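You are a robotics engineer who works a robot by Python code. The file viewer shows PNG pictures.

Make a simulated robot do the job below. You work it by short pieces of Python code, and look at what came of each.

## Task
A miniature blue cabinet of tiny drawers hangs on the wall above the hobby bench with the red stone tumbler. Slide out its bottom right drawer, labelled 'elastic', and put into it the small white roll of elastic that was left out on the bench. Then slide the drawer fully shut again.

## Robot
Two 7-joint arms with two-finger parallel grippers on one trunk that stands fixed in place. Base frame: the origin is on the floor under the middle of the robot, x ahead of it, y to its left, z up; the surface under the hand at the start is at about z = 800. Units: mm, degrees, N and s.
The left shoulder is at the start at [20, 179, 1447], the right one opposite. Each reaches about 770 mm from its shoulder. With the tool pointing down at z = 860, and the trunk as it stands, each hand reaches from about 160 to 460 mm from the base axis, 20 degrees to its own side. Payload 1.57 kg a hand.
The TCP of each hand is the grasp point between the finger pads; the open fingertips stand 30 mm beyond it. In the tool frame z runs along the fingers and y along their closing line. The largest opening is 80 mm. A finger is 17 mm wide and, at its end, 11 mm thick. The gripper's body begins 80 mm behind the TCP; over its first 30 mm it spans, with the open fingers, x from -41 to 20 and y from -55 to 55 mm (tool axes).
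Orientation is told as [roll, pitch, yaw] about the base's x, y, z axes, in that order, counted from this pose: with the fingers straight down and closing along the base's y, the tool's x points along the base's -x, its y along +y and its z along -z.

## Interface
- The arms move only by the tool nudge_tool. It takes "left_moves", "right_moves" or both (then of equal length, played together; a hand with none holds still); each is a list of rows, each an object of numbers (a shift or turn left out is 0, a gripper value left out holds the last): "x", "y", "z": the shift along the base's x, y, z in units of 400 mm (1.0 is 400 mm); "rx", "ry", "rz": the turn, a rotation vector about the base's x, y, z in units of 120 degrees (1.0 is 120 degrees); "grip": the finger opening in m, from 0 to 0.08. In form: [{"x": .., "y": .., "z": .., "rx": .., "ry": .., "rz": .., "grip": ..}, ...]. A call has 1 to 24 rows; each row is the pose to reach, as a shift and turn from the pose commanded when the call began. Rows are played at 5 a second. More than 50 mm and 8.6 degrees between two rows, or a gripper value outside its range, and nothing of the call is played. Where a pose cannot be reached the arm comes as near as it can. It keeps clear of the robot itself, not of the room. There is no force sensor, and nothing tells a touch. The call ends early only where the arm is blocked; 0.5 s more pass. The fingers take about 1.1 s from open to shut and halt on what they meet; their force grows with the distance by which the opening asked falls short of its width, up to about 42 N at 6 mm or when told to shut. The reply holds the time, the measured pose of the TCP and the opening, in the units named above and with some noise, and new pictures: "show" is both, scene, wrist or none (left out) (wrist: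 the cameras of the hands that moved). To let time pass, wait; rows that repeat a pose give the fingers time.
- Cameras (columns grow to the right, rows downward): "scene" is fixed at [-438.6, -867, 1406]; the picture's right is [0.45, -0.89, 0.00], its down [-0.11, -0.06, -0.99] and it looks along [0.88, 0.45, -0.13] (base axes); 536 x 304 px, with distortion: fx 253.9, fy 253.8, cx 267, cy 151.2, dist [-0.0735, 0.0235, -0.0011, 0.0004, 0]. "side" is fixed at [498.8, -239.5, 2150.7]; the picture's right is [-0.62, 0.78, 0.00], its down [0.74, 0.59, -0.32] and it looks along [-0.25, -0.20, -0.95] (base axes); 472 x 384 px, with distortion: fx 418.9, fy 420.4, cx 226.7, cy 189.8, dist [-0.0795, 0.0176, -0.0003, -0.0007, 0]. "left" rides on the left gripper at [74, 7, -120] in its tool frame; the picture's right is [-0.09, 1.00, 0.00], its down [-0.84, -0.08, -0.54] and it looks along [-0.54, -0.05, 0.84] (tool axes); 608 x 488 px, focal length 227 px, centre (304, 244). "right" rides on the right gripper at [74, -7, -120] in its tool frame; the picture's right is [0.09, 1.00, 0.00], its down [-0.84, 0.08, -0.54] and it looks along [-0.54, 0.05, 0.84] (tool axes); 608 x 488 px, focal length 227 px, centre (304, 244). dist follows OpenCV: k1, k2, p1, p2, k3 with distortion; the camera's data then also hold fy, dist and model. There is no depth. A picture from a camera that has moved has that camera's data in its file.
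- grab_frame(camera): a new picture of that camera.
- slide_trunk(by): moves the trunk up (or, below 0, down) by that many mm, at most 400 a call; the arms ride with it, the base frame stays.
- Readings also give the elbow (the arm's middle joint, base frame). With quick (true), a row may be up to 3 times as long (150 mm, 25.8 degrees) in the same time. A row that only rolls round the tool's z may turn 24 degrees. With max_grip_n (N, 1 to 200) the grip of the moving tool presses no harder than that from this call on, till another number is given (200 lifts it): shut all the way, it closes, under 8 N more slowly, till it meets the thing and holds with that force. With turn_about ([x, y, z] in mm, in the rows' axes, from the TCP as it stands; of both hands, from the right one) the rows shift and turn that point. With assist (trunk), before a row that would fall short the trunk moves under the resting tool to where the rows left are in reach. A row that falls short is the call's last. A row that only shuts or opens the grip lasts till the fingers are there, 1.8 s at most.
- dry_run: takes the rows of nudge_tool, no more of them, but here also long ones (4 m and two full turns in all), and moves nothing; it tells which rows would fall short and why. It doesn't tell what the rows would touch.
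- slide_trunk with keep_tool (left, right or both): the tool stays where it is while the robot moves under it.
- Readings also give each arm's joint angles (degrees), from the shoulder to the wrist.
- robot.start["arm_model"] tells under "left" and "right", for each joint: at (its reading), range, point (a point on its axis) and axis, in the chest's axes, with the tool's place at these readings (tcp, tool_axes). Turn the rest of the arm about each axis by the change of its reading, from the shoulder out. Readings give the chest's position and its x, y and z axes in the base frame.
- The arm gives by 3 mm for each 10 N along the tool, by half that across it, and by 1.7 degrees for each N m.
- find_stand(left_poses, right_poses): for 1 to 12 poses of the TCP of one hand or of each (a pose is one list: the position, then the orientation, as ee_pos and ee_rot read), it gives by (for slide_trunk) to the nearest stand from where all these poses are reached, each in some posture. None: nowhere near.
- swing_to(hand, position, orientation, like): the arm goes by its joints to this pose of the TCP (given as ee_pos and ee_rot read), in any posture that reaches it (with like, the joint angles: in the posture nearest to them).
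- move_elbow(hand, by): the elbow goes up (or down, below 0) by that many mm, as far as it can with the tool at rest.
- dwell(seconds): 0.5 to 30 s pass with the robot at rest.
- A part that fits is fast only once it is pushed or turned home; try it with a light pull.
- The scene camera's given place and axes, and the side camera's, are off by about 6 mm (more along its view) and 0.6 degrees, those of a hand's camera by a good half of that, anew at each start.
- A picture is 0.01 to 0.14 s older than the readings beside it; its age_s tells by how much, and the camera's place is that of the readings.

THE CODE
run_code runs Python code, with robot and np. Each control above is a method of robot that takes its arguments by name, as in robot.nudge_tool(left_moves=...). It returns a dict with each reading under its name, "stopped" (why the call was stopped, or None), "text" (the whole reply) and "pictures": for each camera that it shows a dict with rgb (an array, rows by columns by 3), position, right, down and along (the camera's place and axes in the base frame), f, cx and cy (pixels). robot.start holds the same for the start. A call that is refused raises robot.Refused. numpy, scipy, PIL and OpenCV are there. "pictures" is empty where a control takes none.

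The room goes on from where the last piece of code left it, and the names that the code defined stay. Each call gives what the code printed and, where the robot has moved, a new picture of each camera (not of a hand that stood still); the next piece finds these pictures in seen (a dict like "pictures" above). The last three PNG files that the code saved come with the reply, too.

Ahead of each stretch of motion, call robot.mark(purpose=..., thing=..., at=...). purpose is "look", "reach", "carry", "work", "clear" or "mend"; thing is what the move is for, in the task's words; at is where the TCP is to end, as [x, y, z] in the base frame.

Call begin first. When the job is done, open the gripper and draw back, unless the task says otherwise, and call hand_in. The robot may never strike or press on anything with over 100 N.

Request:
begin()

```text
The code runs in /workdir/runs/start0.
time_s: 0.0
left_ee_pos: [337.1, -35.6, 1506.0]
left_ee_rot: [-0.1, 0.0, 0.1]
left_grip_width: 79.7
left_joint angles: [127.3, 10.4, -85.6, 78.9, -54.9, 106.3, -104.7]
left_elbow: [252.8, 201.1, 1624.9]
right_ee_pos: [217.1, -261.3, 1542.2]
right_ee_rot: [0.1, 0.0, 0.0]
right_grip_width: 80.2
right_joint angles: [10.7, 129.7, 31.1, 108.8, -35.6, 108.5, -143.8]
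right_elbow: [6.0, -396.5, 1645.8]
trunk travel left (down, up): [-500.0, 70.0]
chest position: [-0.8, 0.3, 1446.0]
chest axes: [[1.0, 0.0002, 0.0], [-0.0002, 1.0, 0.0], [0.0, 0.0, 1.0]]
at 0 s; pictures: scene, right, left, side
```

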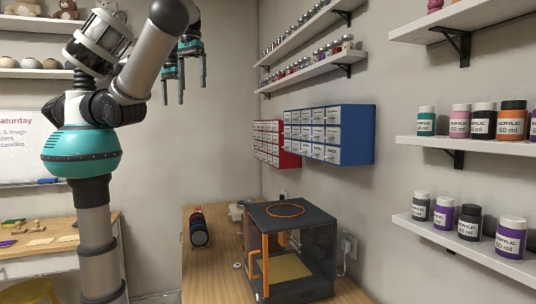

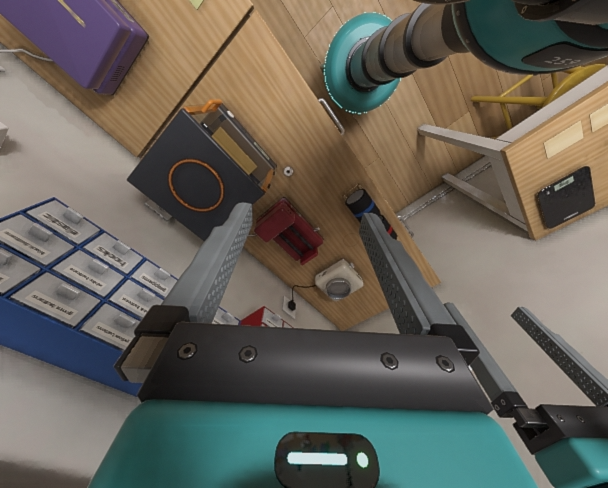

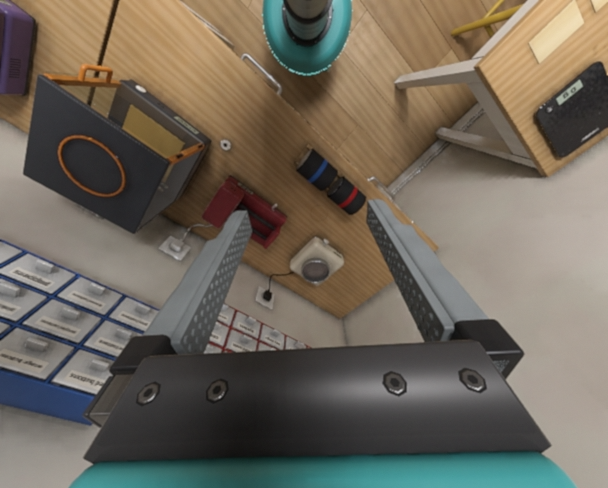

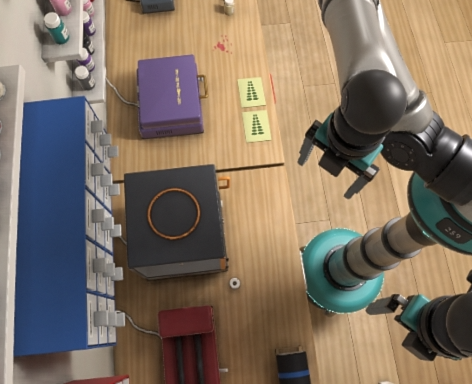

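```python
import numpy as np, cv2
from PIL import Image
print(robot.start.keys())
for k,v in robot.start['pictures'].items():
    print(k,{a:(b if a!='rgb' else b.shape) for a,b in v.items()})
print(robot.start['arm_model'])
def up(rgb,name,box=None,s=3):
    im=Image.fromarray(np.asarray(rgb).astype(np.uint8))
    if box: im=im.crop(box)
    im=im.resize((int(im.width*s),int(im.height*s)),Image.LANCZOS); im.save(name)
P0=robot.start['pictures']
up(P0['scene']['rgb'],'a.png',s=3)
up(P0['side']['rgb'],'b.png',s=3)
up(P0['right']['rgb'],'c.png',s=2.5)
```

```text
dict_keys(['stopped', 'text', 'time_s', 'left_ee_pos', 'left_ee_rot', 'left_grip_width', 'left_joint angles', 'left_elbow', 'right_ee_pos', 'right_ee_rot', 'right_grip_width', 'right_joint angles', 'right_elbow', 'trunk travel left (down, up)', 'chest position', 'chest axes', 'pictures', 'arm_model'])
scene {'position': array([-438.6, -867. , 1406. ]), 'right': array([ 0.4545, -0.8907,  0.    ]), 'down': array([-0.1137, -0.058 , -0.9918]), 'along': array([ 0.8834,  0.4508, -0.1277]), 'f': 253.9, 'cx': 267.0, 'cy': 151.2, 'fy': 253.8, 'dist': array([-0.0735,  0.0235, -0.0011,  0.0004,  0.    ]), 'model': 'radial', 'age_s': 0.038, 'rgb': (304, 536, 3)}
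right {'position': array([ 144.3, -266.3, 1662.7]), 'right': array([-9.240e-02,  9.957e-01, -7.000e-04]), 'down': array([0.837 , 0.0781, 0.5416]), 'along': array([ 0.5393,  0.0494, -0.8406]), 'f': 226.9, 'cx': 304.0, 'cy': 244.0, 'age_s': 0.038, 'rgb': (488, 608, 3)}
left {'position': array([ 263.5,  -28.6, 1627.3]), 'right': array([ 0.0905,  0.9959, -0.0016]), 'down': array([ 0.8366, -0.0752,  0.5427]), 'along': array([ 0.5404, -0.0504, -0.8399]), 'f': 226.9, 'cx': 304.0, 'cy': 244.0, 'age_s': 0.051, 'rgb': (488, 608, 3)}
side {'position': array([ 498.8, -239.5, 2150.7]), 'right': array([-0.6204,  0.7843,  0.    ]), 'down': array([ 0.7437,  0.5883, -0.3177]), 'along': array([-0.2492, -0.1971, -0.9482]), 'f': 418.9, 'cx': 226.7, 'cy': 189.8, 'fy': 420.4, 'dist': array([-0.0795,  0.0176, -0.0003, -0.0007,  0.    ]), 'model': 'radial', 'age_s': 0.028, 'rgb': (384, 472, 3)}
{'left': {'at': [127.33, 10.4, -85.6, 78.92, -54.86, 106.28, -104.7], 'range': [[-66.0, 170.0], [-23.0, 147.0], [-147.0, 147.0], [2.0, 144.0], [-164.0, 164.0], [-115.0, 115.0], [-172.0, 172.0]], 'point': [[20.0, 113.2, 0.0], [20.0, 179.2, 0.0], [88.3, 195.0, 52.1], [250.5, 204.0, 178.5], [292.8, 134.6, 218.4], [337.6, -35.0, 269.8], [337.6, -35.1, 214.8]], 'axis': [[0.0, -1.0, 0.0], [-0.6064, 0.0, 0.7952], [-0.7821, -0.1805, -0.5964], [0.6156, -0.0754, -0.7844], [-0.2451, 0.9277, -0.2816], [0.9668, 0.2555, 0.0004], [-0.0007, 0.0011, 1.0]], 'slides': [False, False, False, False, False, False, False], 'tcp': [337.7, -35.2, 59.8], 'tool_axes': [[-1.0, -0.0018, -0.0007], [-0.0018, 1.0, -0.0011], [0.0007, -0.0011, -1.0]]}, 'right': {'at': [10.66, 129.71, 31.06, 108.83, -35.6, 108.45, -143.79], 'range': [[-66.0, 170.0], [-23.0, 147.0], [-147.0, 147.0], [2.0, 144.0], [-164.0, 164.0], [-115.0, 115.0], [-172.0, 172.0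]], 'point': [[20.0, -113.2, 0.0], [20.0, -179.2, 0.0], [9.7, -246.4, 54.9], [7.3, -393.9, 198.4], [77.0, -363.3, 247.5], [216.9, -260.9, 305.3], [216.9, -260.9, 250.3]], 'axis': [[0.0, -1.0, 0.0], [-0.9827, 0.0, -0.185], [-0.1182, -0.7692, 0.6279], [-0.629, 0.5473, 0.5521], [0.7654, 0.5603, 0.3165], [-0.5907, 0.8069, -0.0001], [0.0001, 0.0, -1.0]], 'slides': [False, False, False, False, False, False, False], 'tcp': [216.9, -260.9, 95.3], 'tool_axes': [[-1.0, 0.0, -0.0001], [0.0, 1.0, 0.0], [0.0001, 0.0, -1.0]]}}
at 0 s; pictures: a.png, b.png, c.png
```

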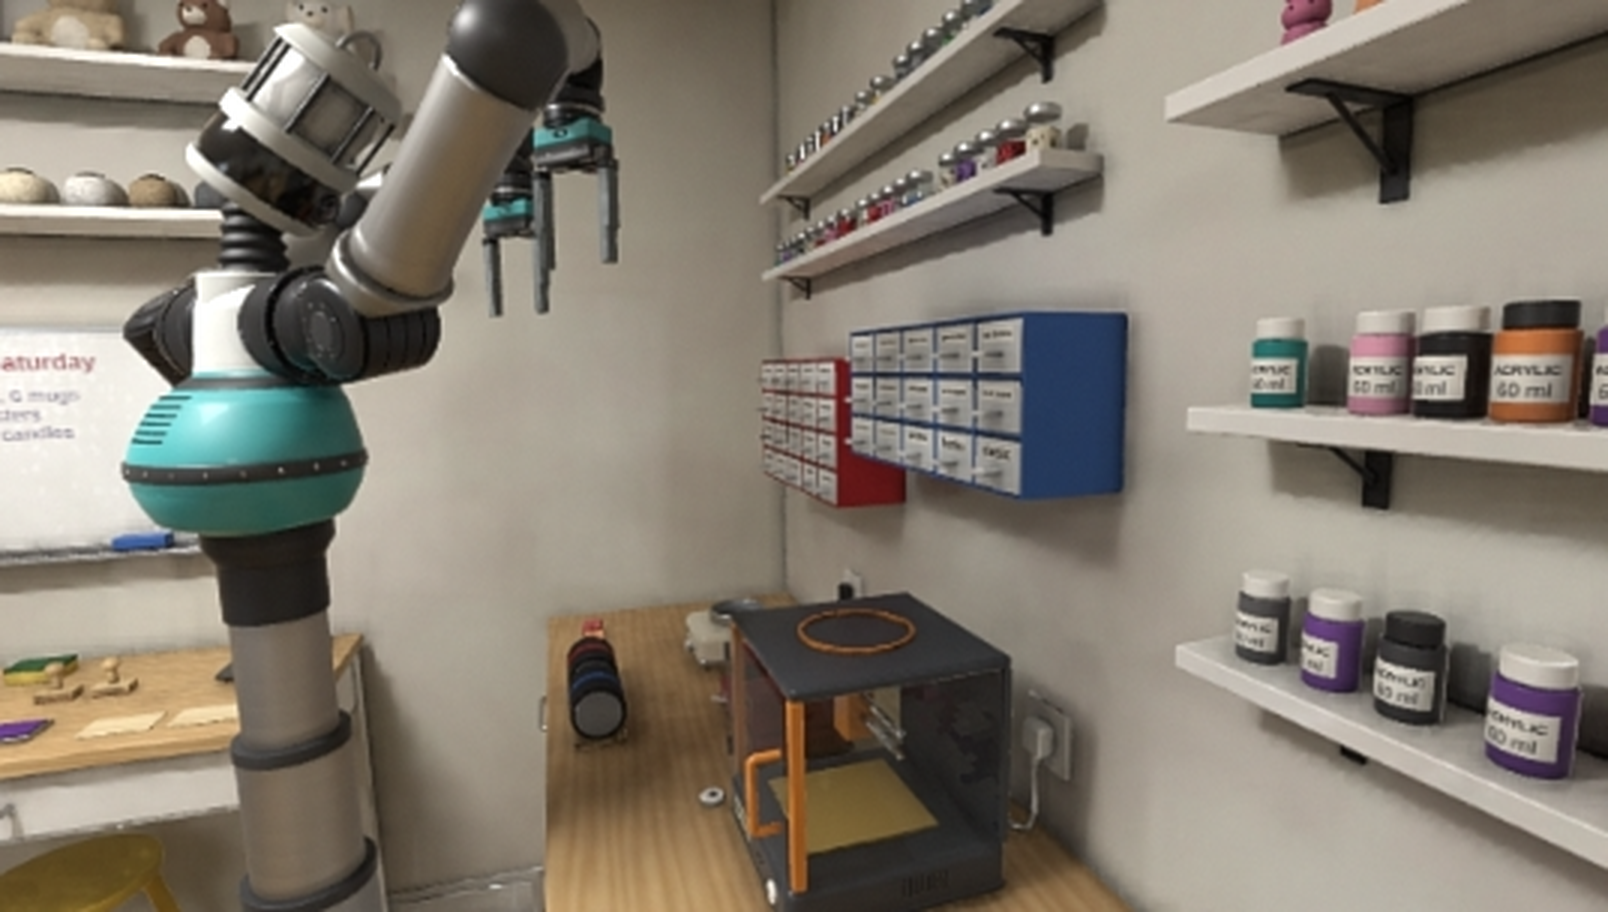

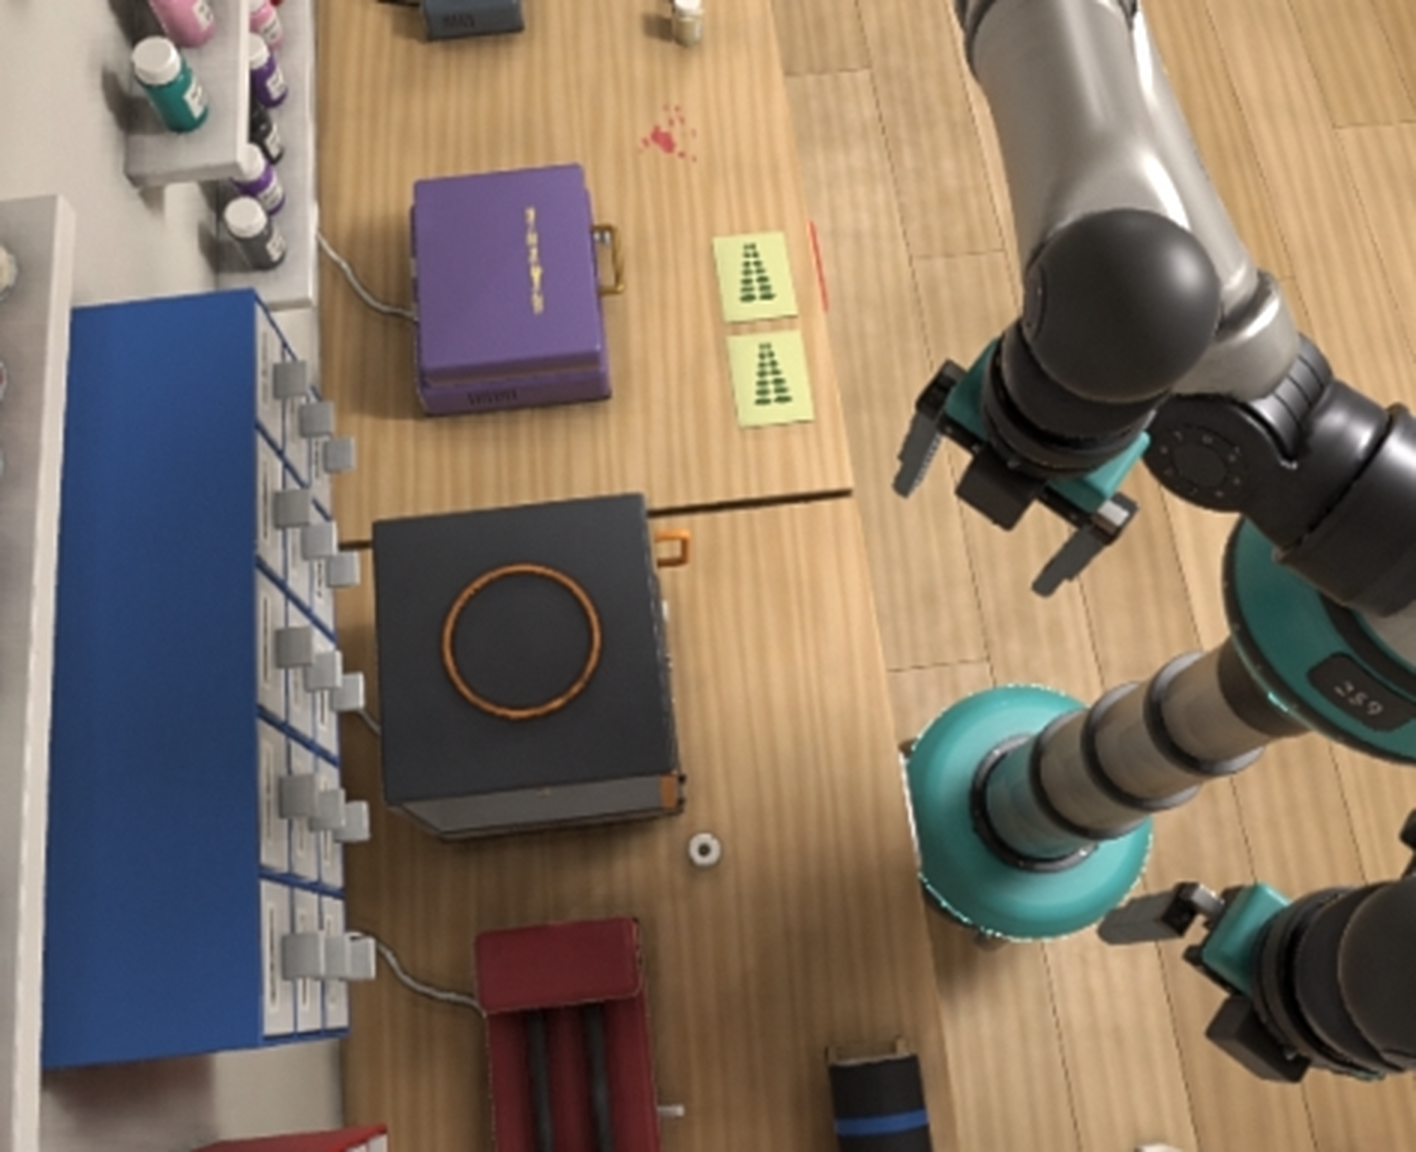

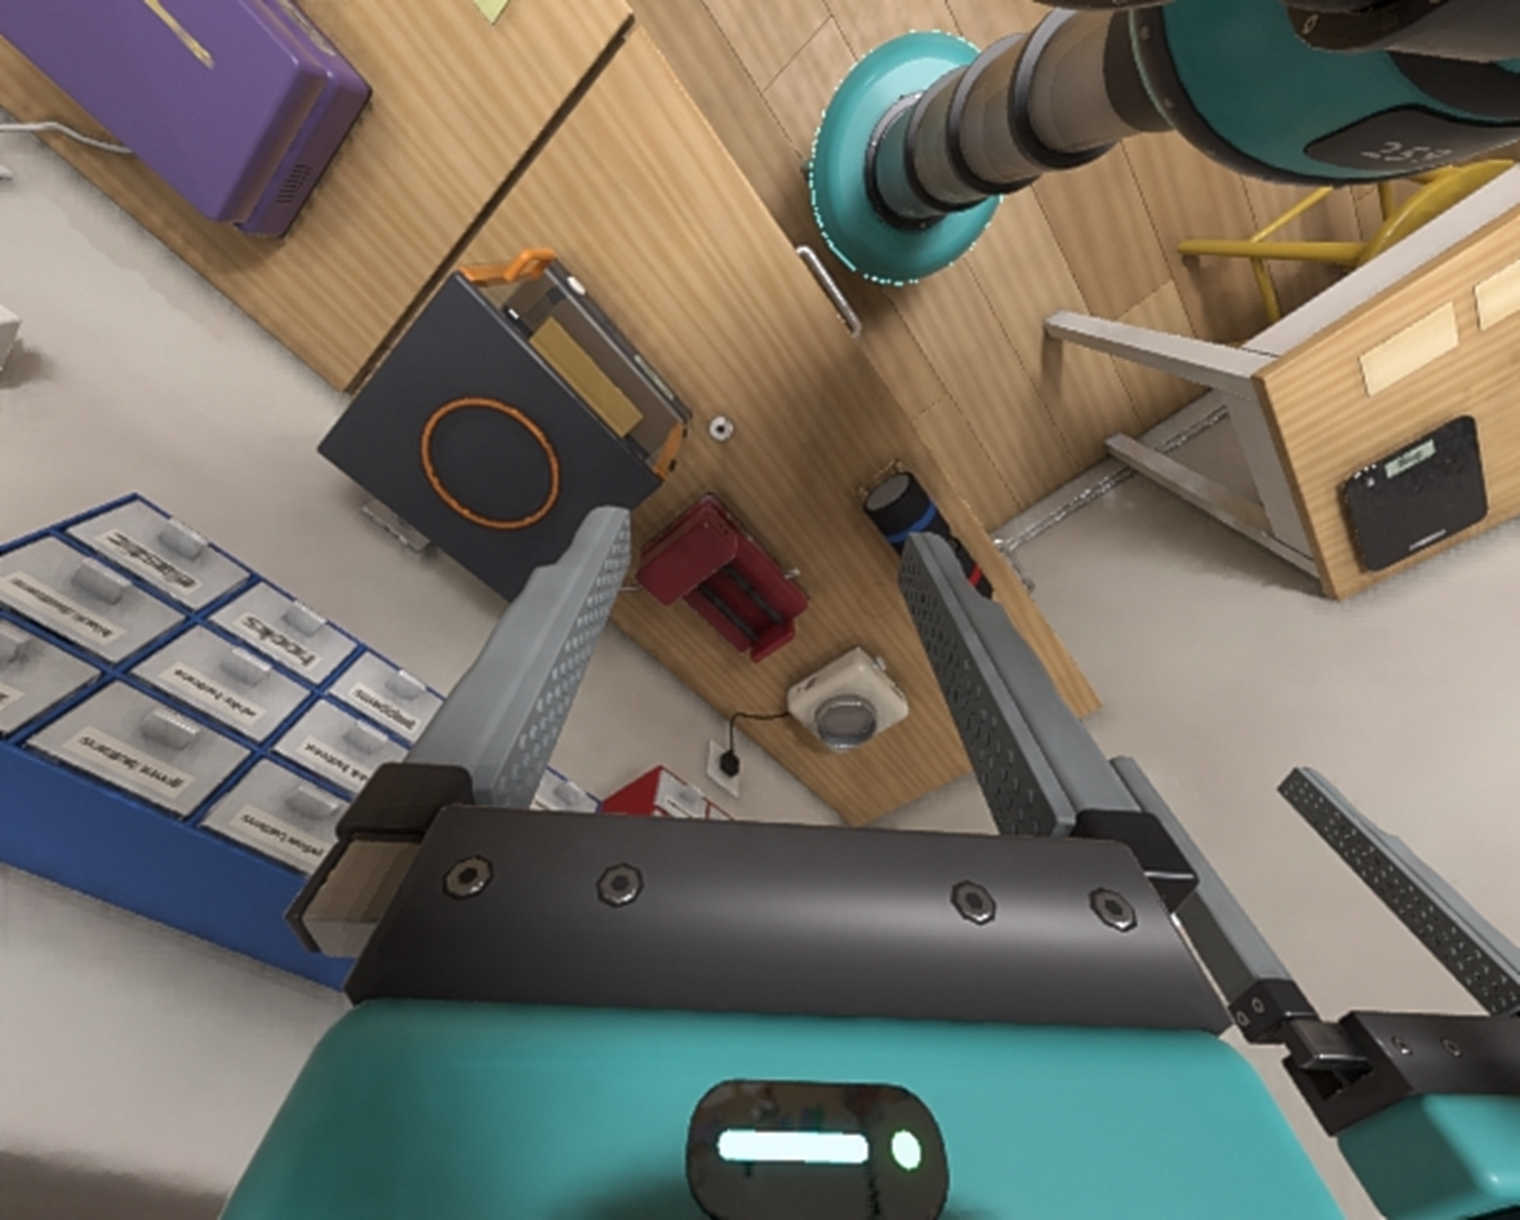

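```python
def getpic(cam):
    r=robot.grab_frame(camera=cam)
    return r['pictures'][cam]
def avg(cam,n=8):
    ps=[getpic(cam) for i in range(n)]
    p=dict(ps[-1]); p['rgb']=np.mean([q['rgb'].astype(float) for q in ps],0)
    for k in ['position','right','down','along']:
        p[k]=np.mean([q[k] for q in ps],0)
    return p
A0={c:avg(c) for c in ['scene','side','left','right']}
def Kof(p): return np.array([[p['f'],0,p['cx']],[0,p.get('fy',p['f']),p['cy']],[0,0,1]],float)
def ray(p,uv):
    d=np.array(p.get('dist',np.zeros(5)),float)
    n=cv2.undistortPoints(np.array([[uv]],float),Kof(p),d)[0,0]
    v=n[0]*np.array(p['right'])+n[1]*np.array(p['down'])+np.array(p['along'])
    return np.array(p['position'],float),v/np.linalg.norm(v)
def proj(p,X):
    X=np.atleast_2d(X).astype(float)
    R=np.array([p['right'],p['down'],p['along']],float)
    Xc=(X-np.array(p['position']))@R.T
    uv,_=cv2.projectPoints(Xc,np.zeros(3),np.zeros(3),Kof(p),np.array(p.get('dist',np.zeros(5)),float))
    return uv[:,0,:]
def tri(obs):
    A=np.zeros((3,3));b=np.zeros(3);rs=[]
    for p,uv in obs:
        o,v=ray(p,uv);M=np.eye(3)-np.outer(v,v);A+=M;b+=M@o;rs.append((o,M))
    X=np.linalg.solve(A,b)
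    return X,[round(float(np.linalg.norm(M@(X-o))),1) for o,M in rs]
def onz(p,uv,z):
    o,v=ray(p,uv);return o+v*(z-o[2])/v[2]
from PIL import ImageDraw
def zoom(p,box,s,name,pts=None,step=10,gamma=1.0,lines=None):
    a=np.clip(np.asarray(p['rgb'],float),0,255)
    a=255*(a/255)**gamma
    im=Image.fromarray(a.astype(np.uint8)).crop(box)
    im=im.resize((int(im.width*s),int(im.height*s)),Image.BICUBIC)
    d=ImageDraw.Draw(im)
    x0,y0,x1,y1=box
    for x in range((x0//step+1)*step,x1,step):
        X=(x-x0+0.5)*s; d.line([(X,0),(X,8)],fill=(255,255,0)); d.text((X+2,8),str(x),fill=(255,255,0))
    for y in range((y0//step+1)*step,y1,step):
        Y=(y-y0+0.5)*s; d.line([(0,Y),(8,Y)],fill=(255,255,0)); d.text((10,Y-4),str(y),fill=(255,255,0))
    if pts is not None:
        for u,v in pts:
            X=(u-x0+0.5)*s;Y=(v-y0+0.5)*s
            d.line([(X-5,Y),(X+5,Y)],fill=(255,0,0));d.line([(X,Y-5),(X,Y+5)],fill=(255,0,0))
    if lines is not None:
        for L in lines:
            d.line([((u-x0+0.5)*s,(v-y0+0.5)*s) for u,v in L],fill=(0,255,0))
    im.save(name)
zoom(A0['scene'],(275,95,385,175),12,'a.png')
zoom(A0['side'],(60,85,140,205),10,'b.png')
zoom(A0['right'],(0,185,160,345),8,'c.png')
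```

```text
at 0 s; pictures: a.png, b.png, c.png
```

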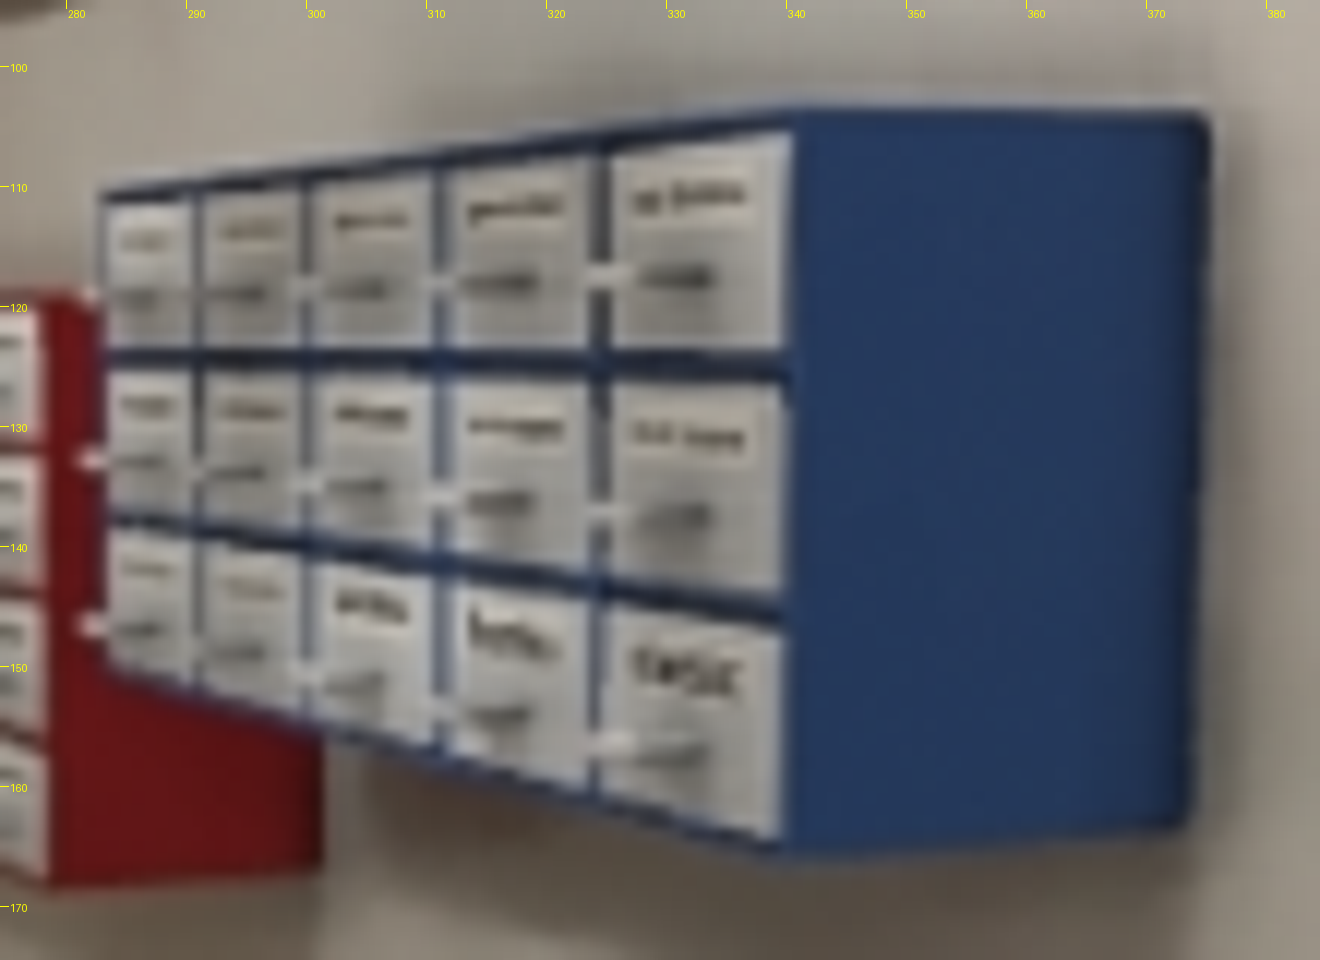

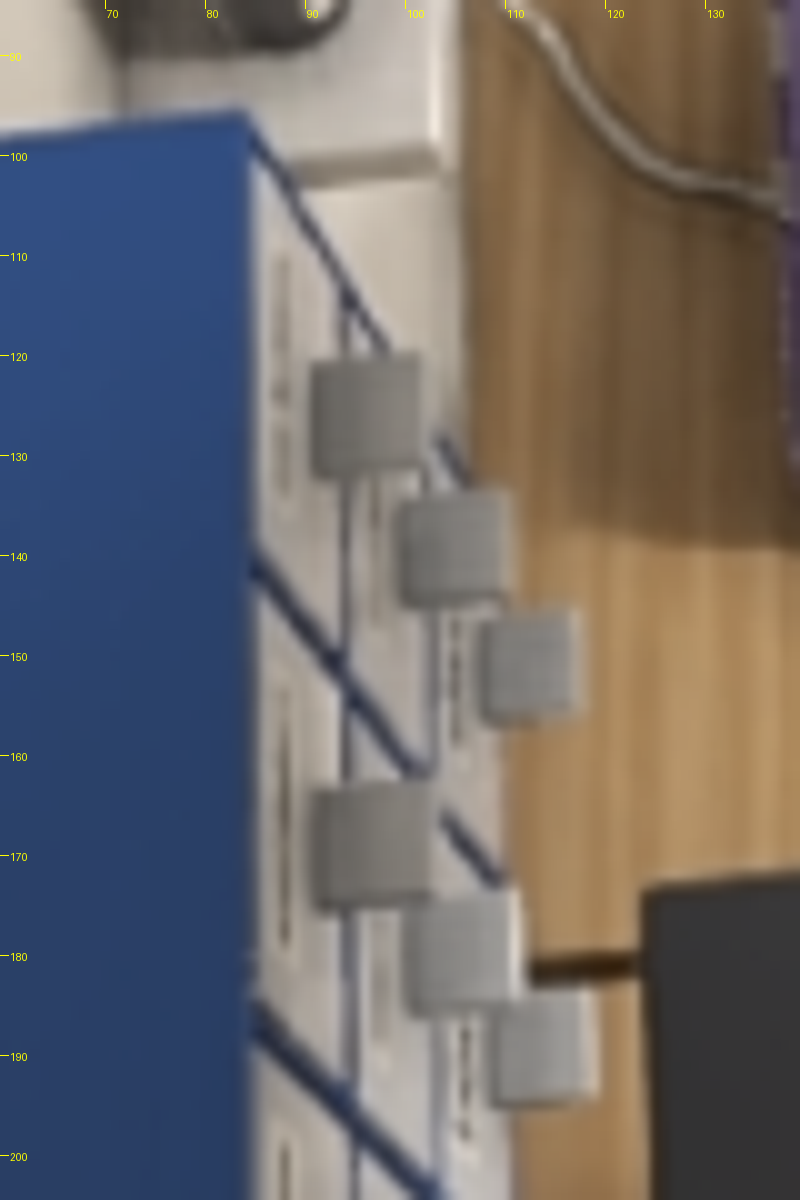

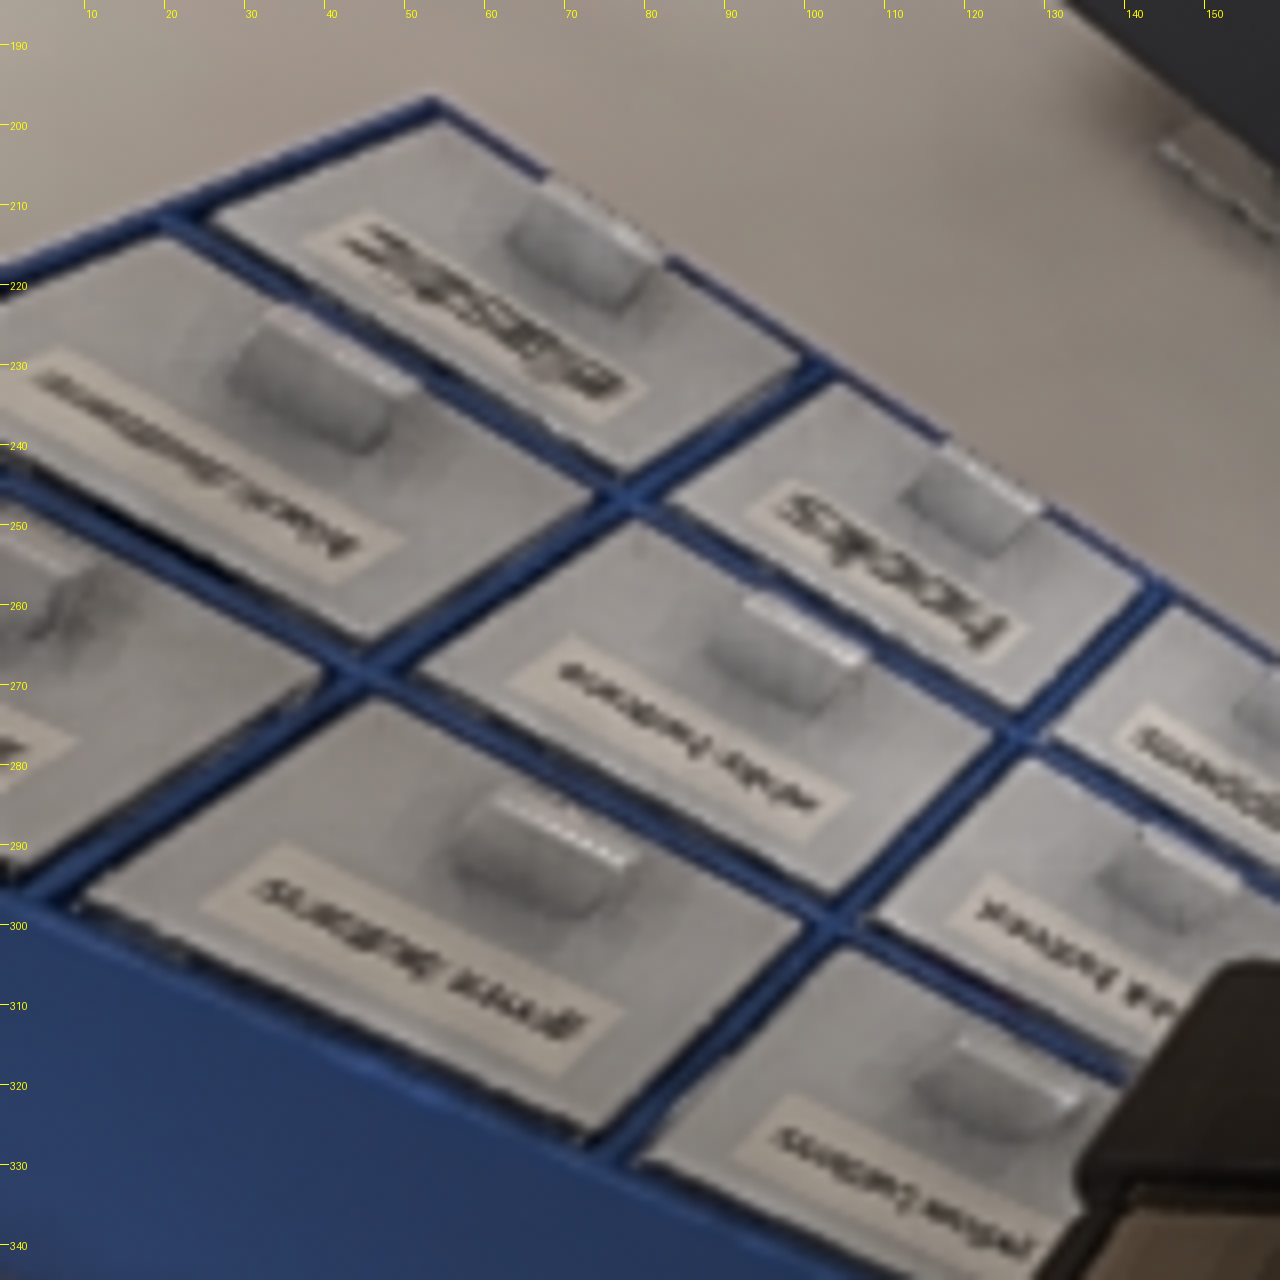

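```python
zoom(A0['left'],(0,230,170,430),6,'a.png')
zoom(A0['side'],(0,230,140,370),8,'b.png')
zoom(A0['side'],(190,240,280,330),12,'c.png')
```

```text
at 0 s; pictures: a.png, b.png, c.png
```

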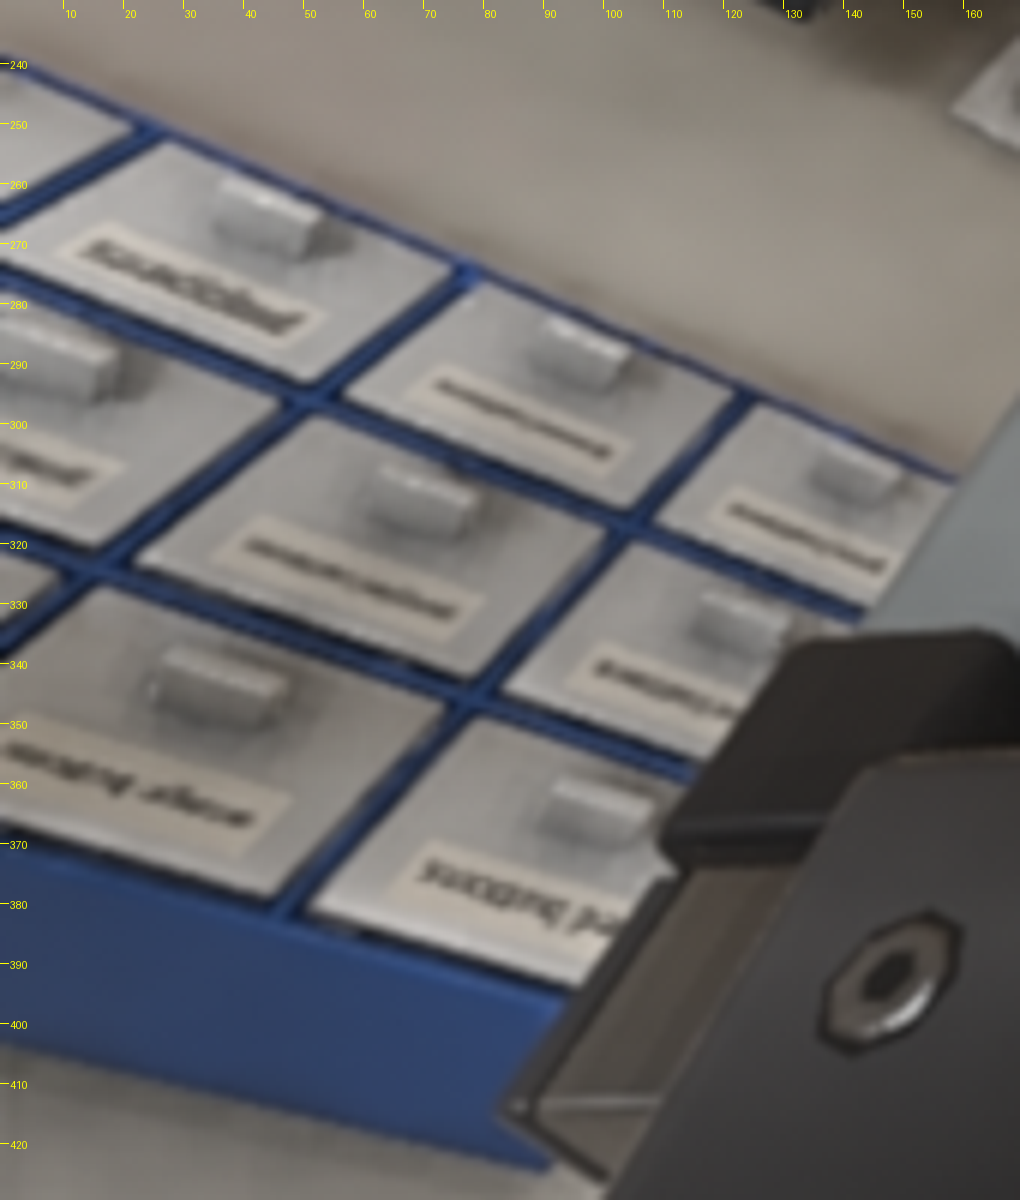

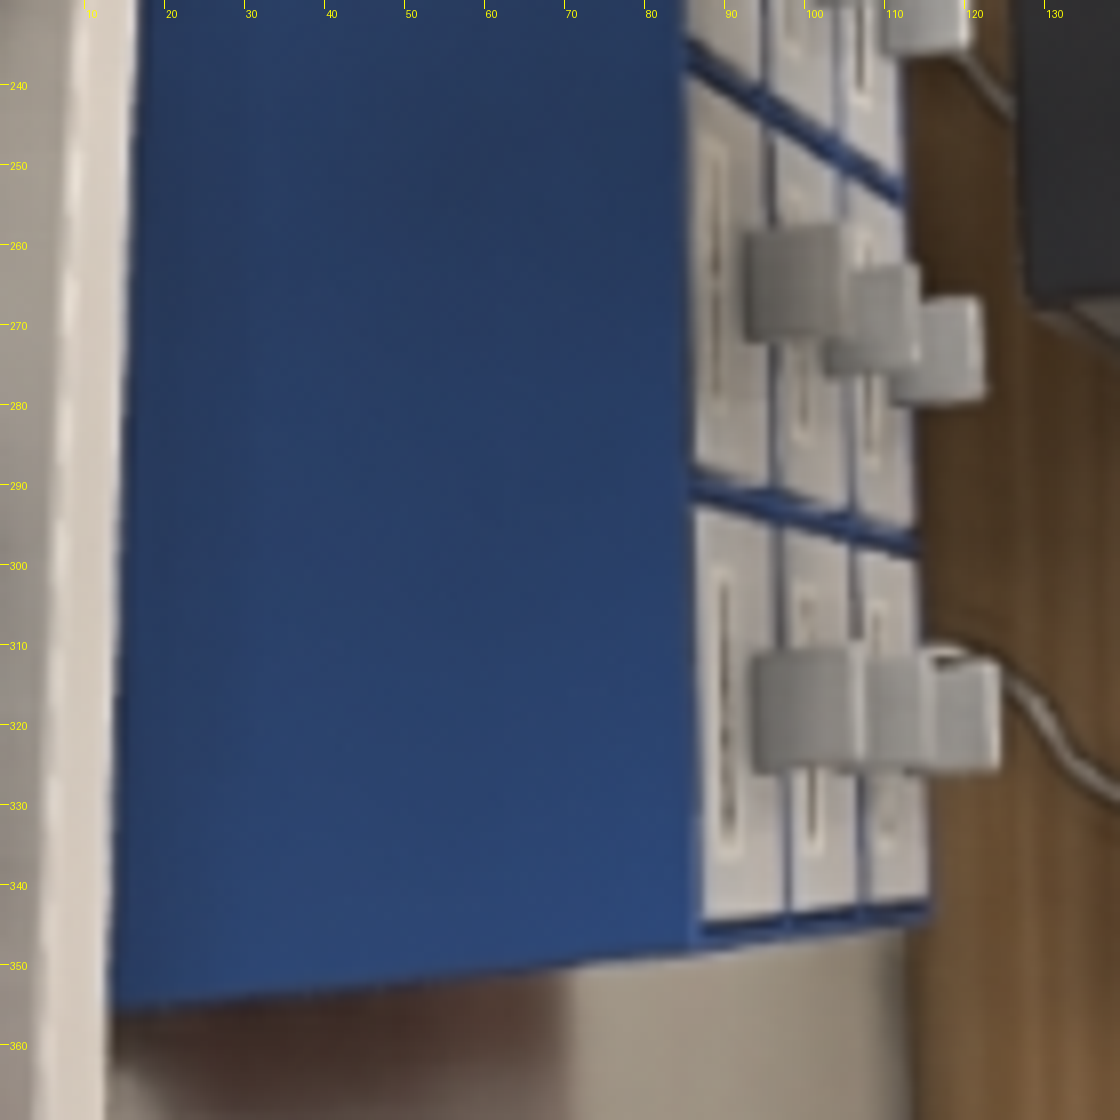

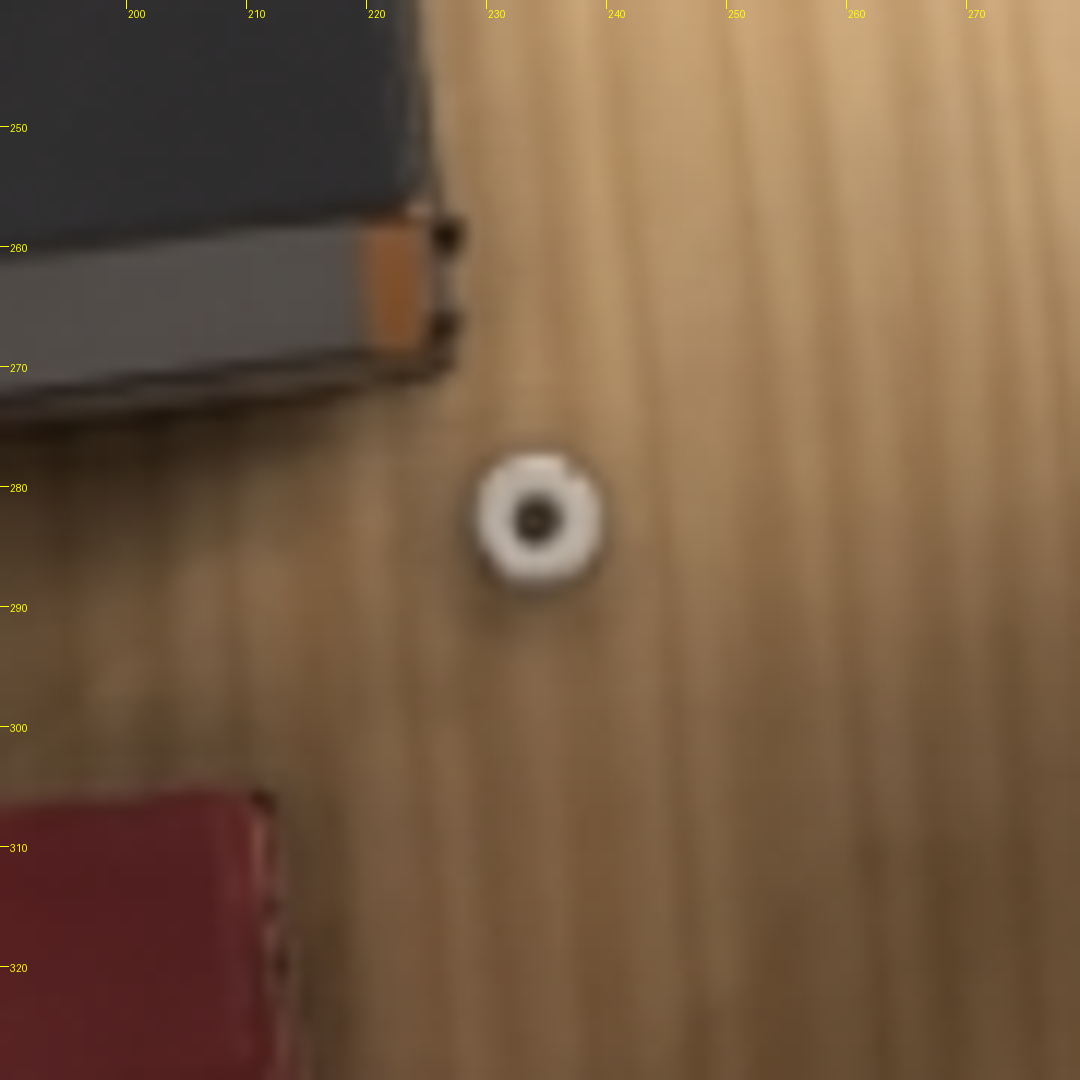

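```python
zoom(A0['scene'],(215,240,275,304),16,'a.png')
zoom(A0['right'],(255,140,325,210),14,'b.png')
zoom(A0['left'],(190,110,260,180),14,'c.png')
```

```text
at 0 s; pictures: a.png, b.png, c.png
```

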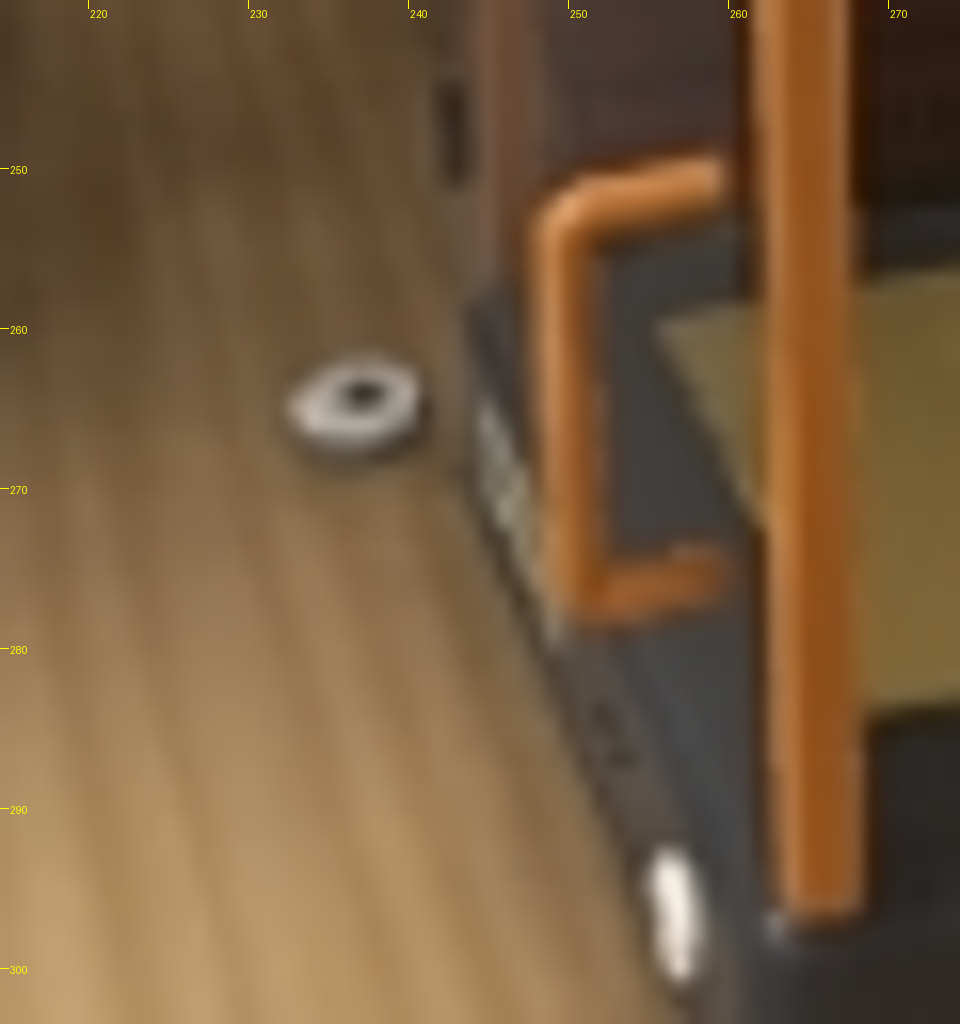

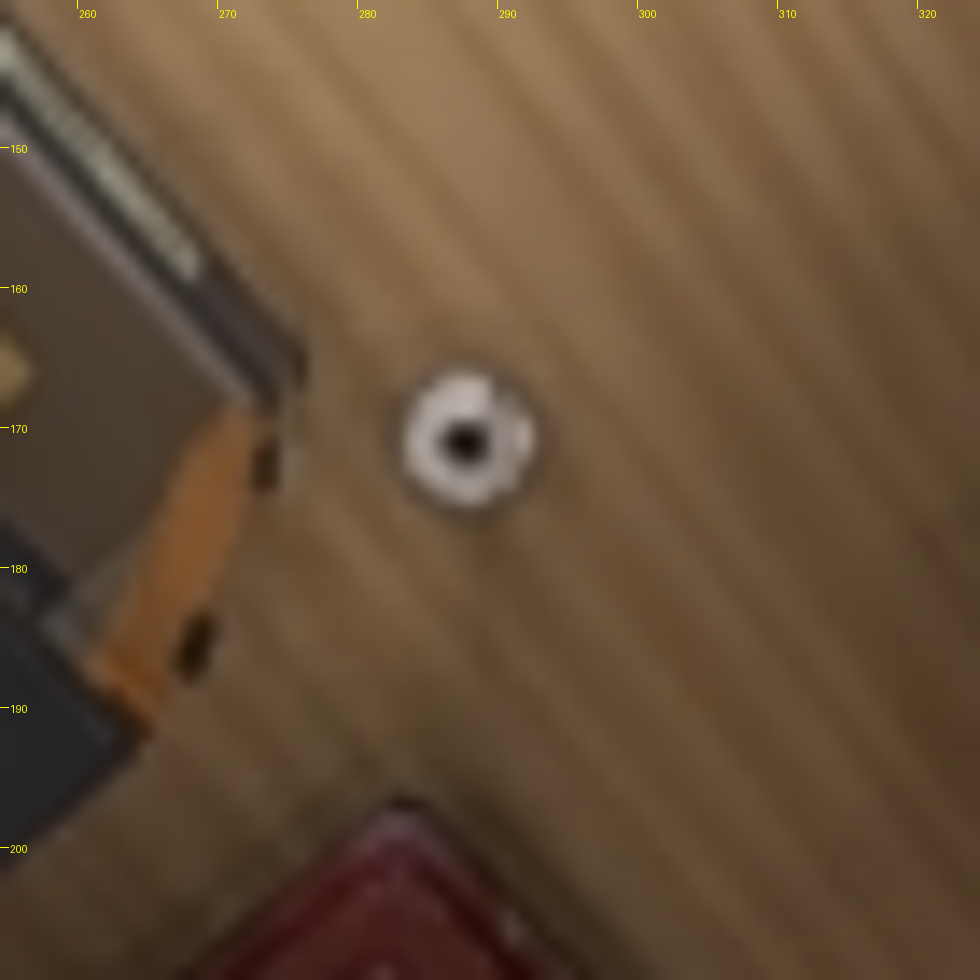

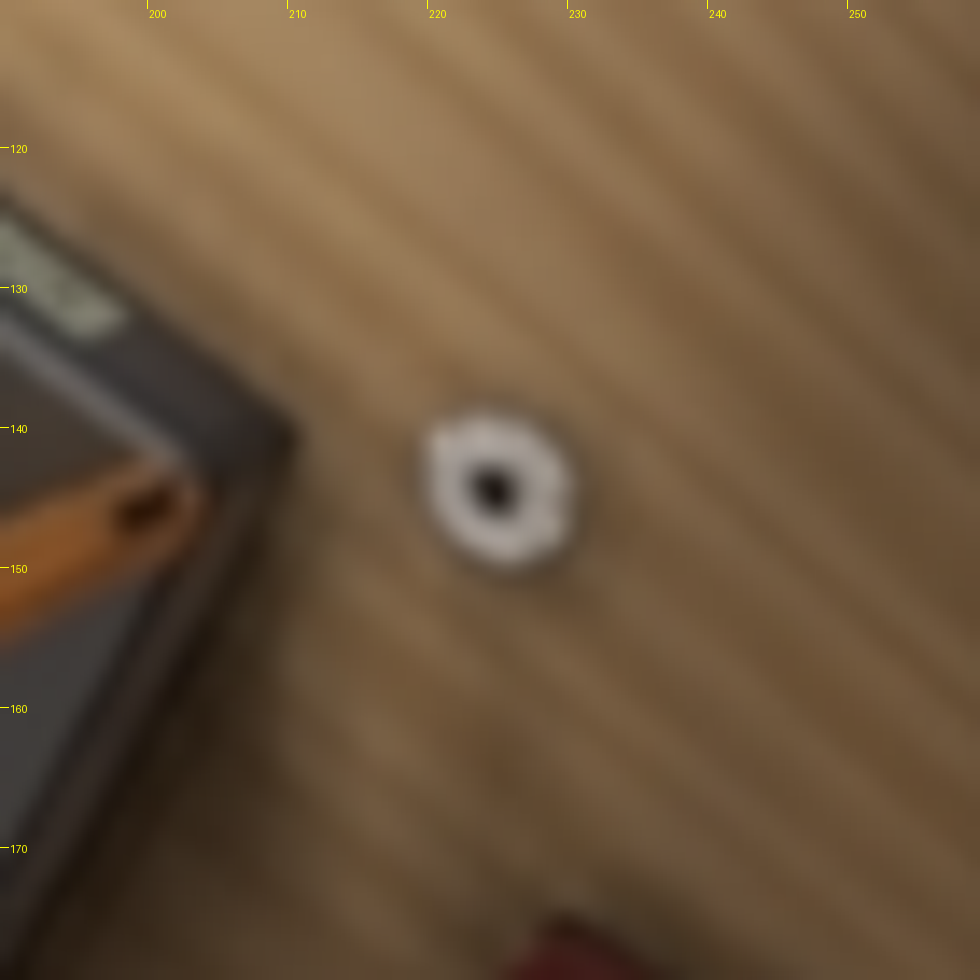

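```python
from scipy.optimize import least_squares
from scipy.spatial.transform import Rotation as Rot
G={'right':{(0,0):(53.5,197.8),(0,1):(20,211.7),(1,0):(101.5,229.5),(1,1):(77.6,246.4),(1,2):(44.5,268.3),(2,0):(144.2,257.7),(2,1):(126.3,276.4),(2,2):(103.3,300),(2,3):(75.5,329.5)},
'left':{(2,0):(24,251),(3,0):(76.8,274.5),(4,0):(123.5,294.8),(3,1):(50.5,296),(4,1):(104,317),(3,2):(15,324.5),(4,2):(76,346.5),(4,3):(47,382)},
'scene':{(0,0):(340,165.6),(0,3):(341,104.7),(1,0):(324,161),(1,1):(324,143.3),(1,2):(324.3,124.8),(1,3):(324.5,106.3),(2,1):(311,141.4),(2,2):(311.2,124.6),(3,1):(299.8,139.8),(3,2):(300,124.4),(4,1):(291,138.5),(4,2):(291,124.2),(5,3):(283,110.5),(5,0):(283.3,150)},
'side':{(0,3):(84.2,97.5),(0,2):(94.2,114.3),(1,3):(84.6,140.5),(1,2):(94.2,152.6),(2,3):(85,186),(2,2):(94.8,196),(3,3):(85.3,236.5),(3,2):(95,242.5),(3,1):(104.3,248.7),(3,0):(112.3,253.6),(4,3):(86,290.4),(4,2):(96.4,293),(4,1):(106,295.4),(4,0):(114,297.5),(5,3):(86.8,347),(5,0):(115.5,343.5)}}
F={'roll':{'scene':(237.2,264.1),'side':(234.2,282.7),'right':(287.7,171),'left':(224.7,144.5)},
'prFR':{'scene':(263.5,231.5),'side':(214,164.3),'right':(182.5,108.3),'left':(38.5,75)},
'prBR':{'scene':(336,219),'side':(124,173.3),'right':(127,180),'left':(23,173)},
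'prFL':{'scene':(243.5,204.5),'side':(224.5,256.5),'right':(264.7,192),'left':(171,162)},
'prBL':{'scene':(302,197.5),'side':(128,267.3),'left':(134,233)}}
for k,o in F.items(): print(k,tri([(A0[c],uv) for c,uv in o.items()]))
for ij in [(0,0),(1,1),(2,2),(4,1),(0,3),(5,3)]:
    o=[(A0[c],G[c][ij]) for c in G if ij in G[c]]
    print(ij,tri(o))
```

```text
roll (array([ 374.78295415, -308.6270513 ,  803.05420202]), [2.7, 2.1, 4.4, 2.7])
prFR (array([ 183.4786112 , -536.03054795, 1079.13568426]), [2.6, 2.5, 6.2, 4.3])
prBR (array([ 357.80256989, -709.161979  , 1083.02984851]), [2.6, 3.0, 7.6, 4.3])
prFL (array([ 363.24832971, -353.79277839, 1075.28852771]), [1.4, 2.5, 2.9, 1.6])
prBL (array([ 537.53197556, -531.66890967, 1079.01535168]), [1.1, 0.8, 0.4])
(0, 0) (array([ 344.14064747, -718.62286879, 1261.53425283]), [1.6, 1.6])
(1, 1) (array([ 405.72769187, -651.55585667, 1322.86273798]), [0.7, 0.7])
(2, 2) (array([ 467.41716179, -587.36787313, 1385.33060863]), [2.9, 1.3, 3.4])
(4, 1) (array([ 594.96503666, -460.43167077, 1322.62020088]), [3.1, 4.2, 1.4])
(0, 3) (array([ 337.8678791 , -717.86695761, 1447.64172679]), [0.5, 0.5])
(5, 3) (array([ 659.37867886, -394.2633885 , 1444.30963359]), [3.8, 3.8])
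at 0 s; pictures: none, as the robot has not moved
```

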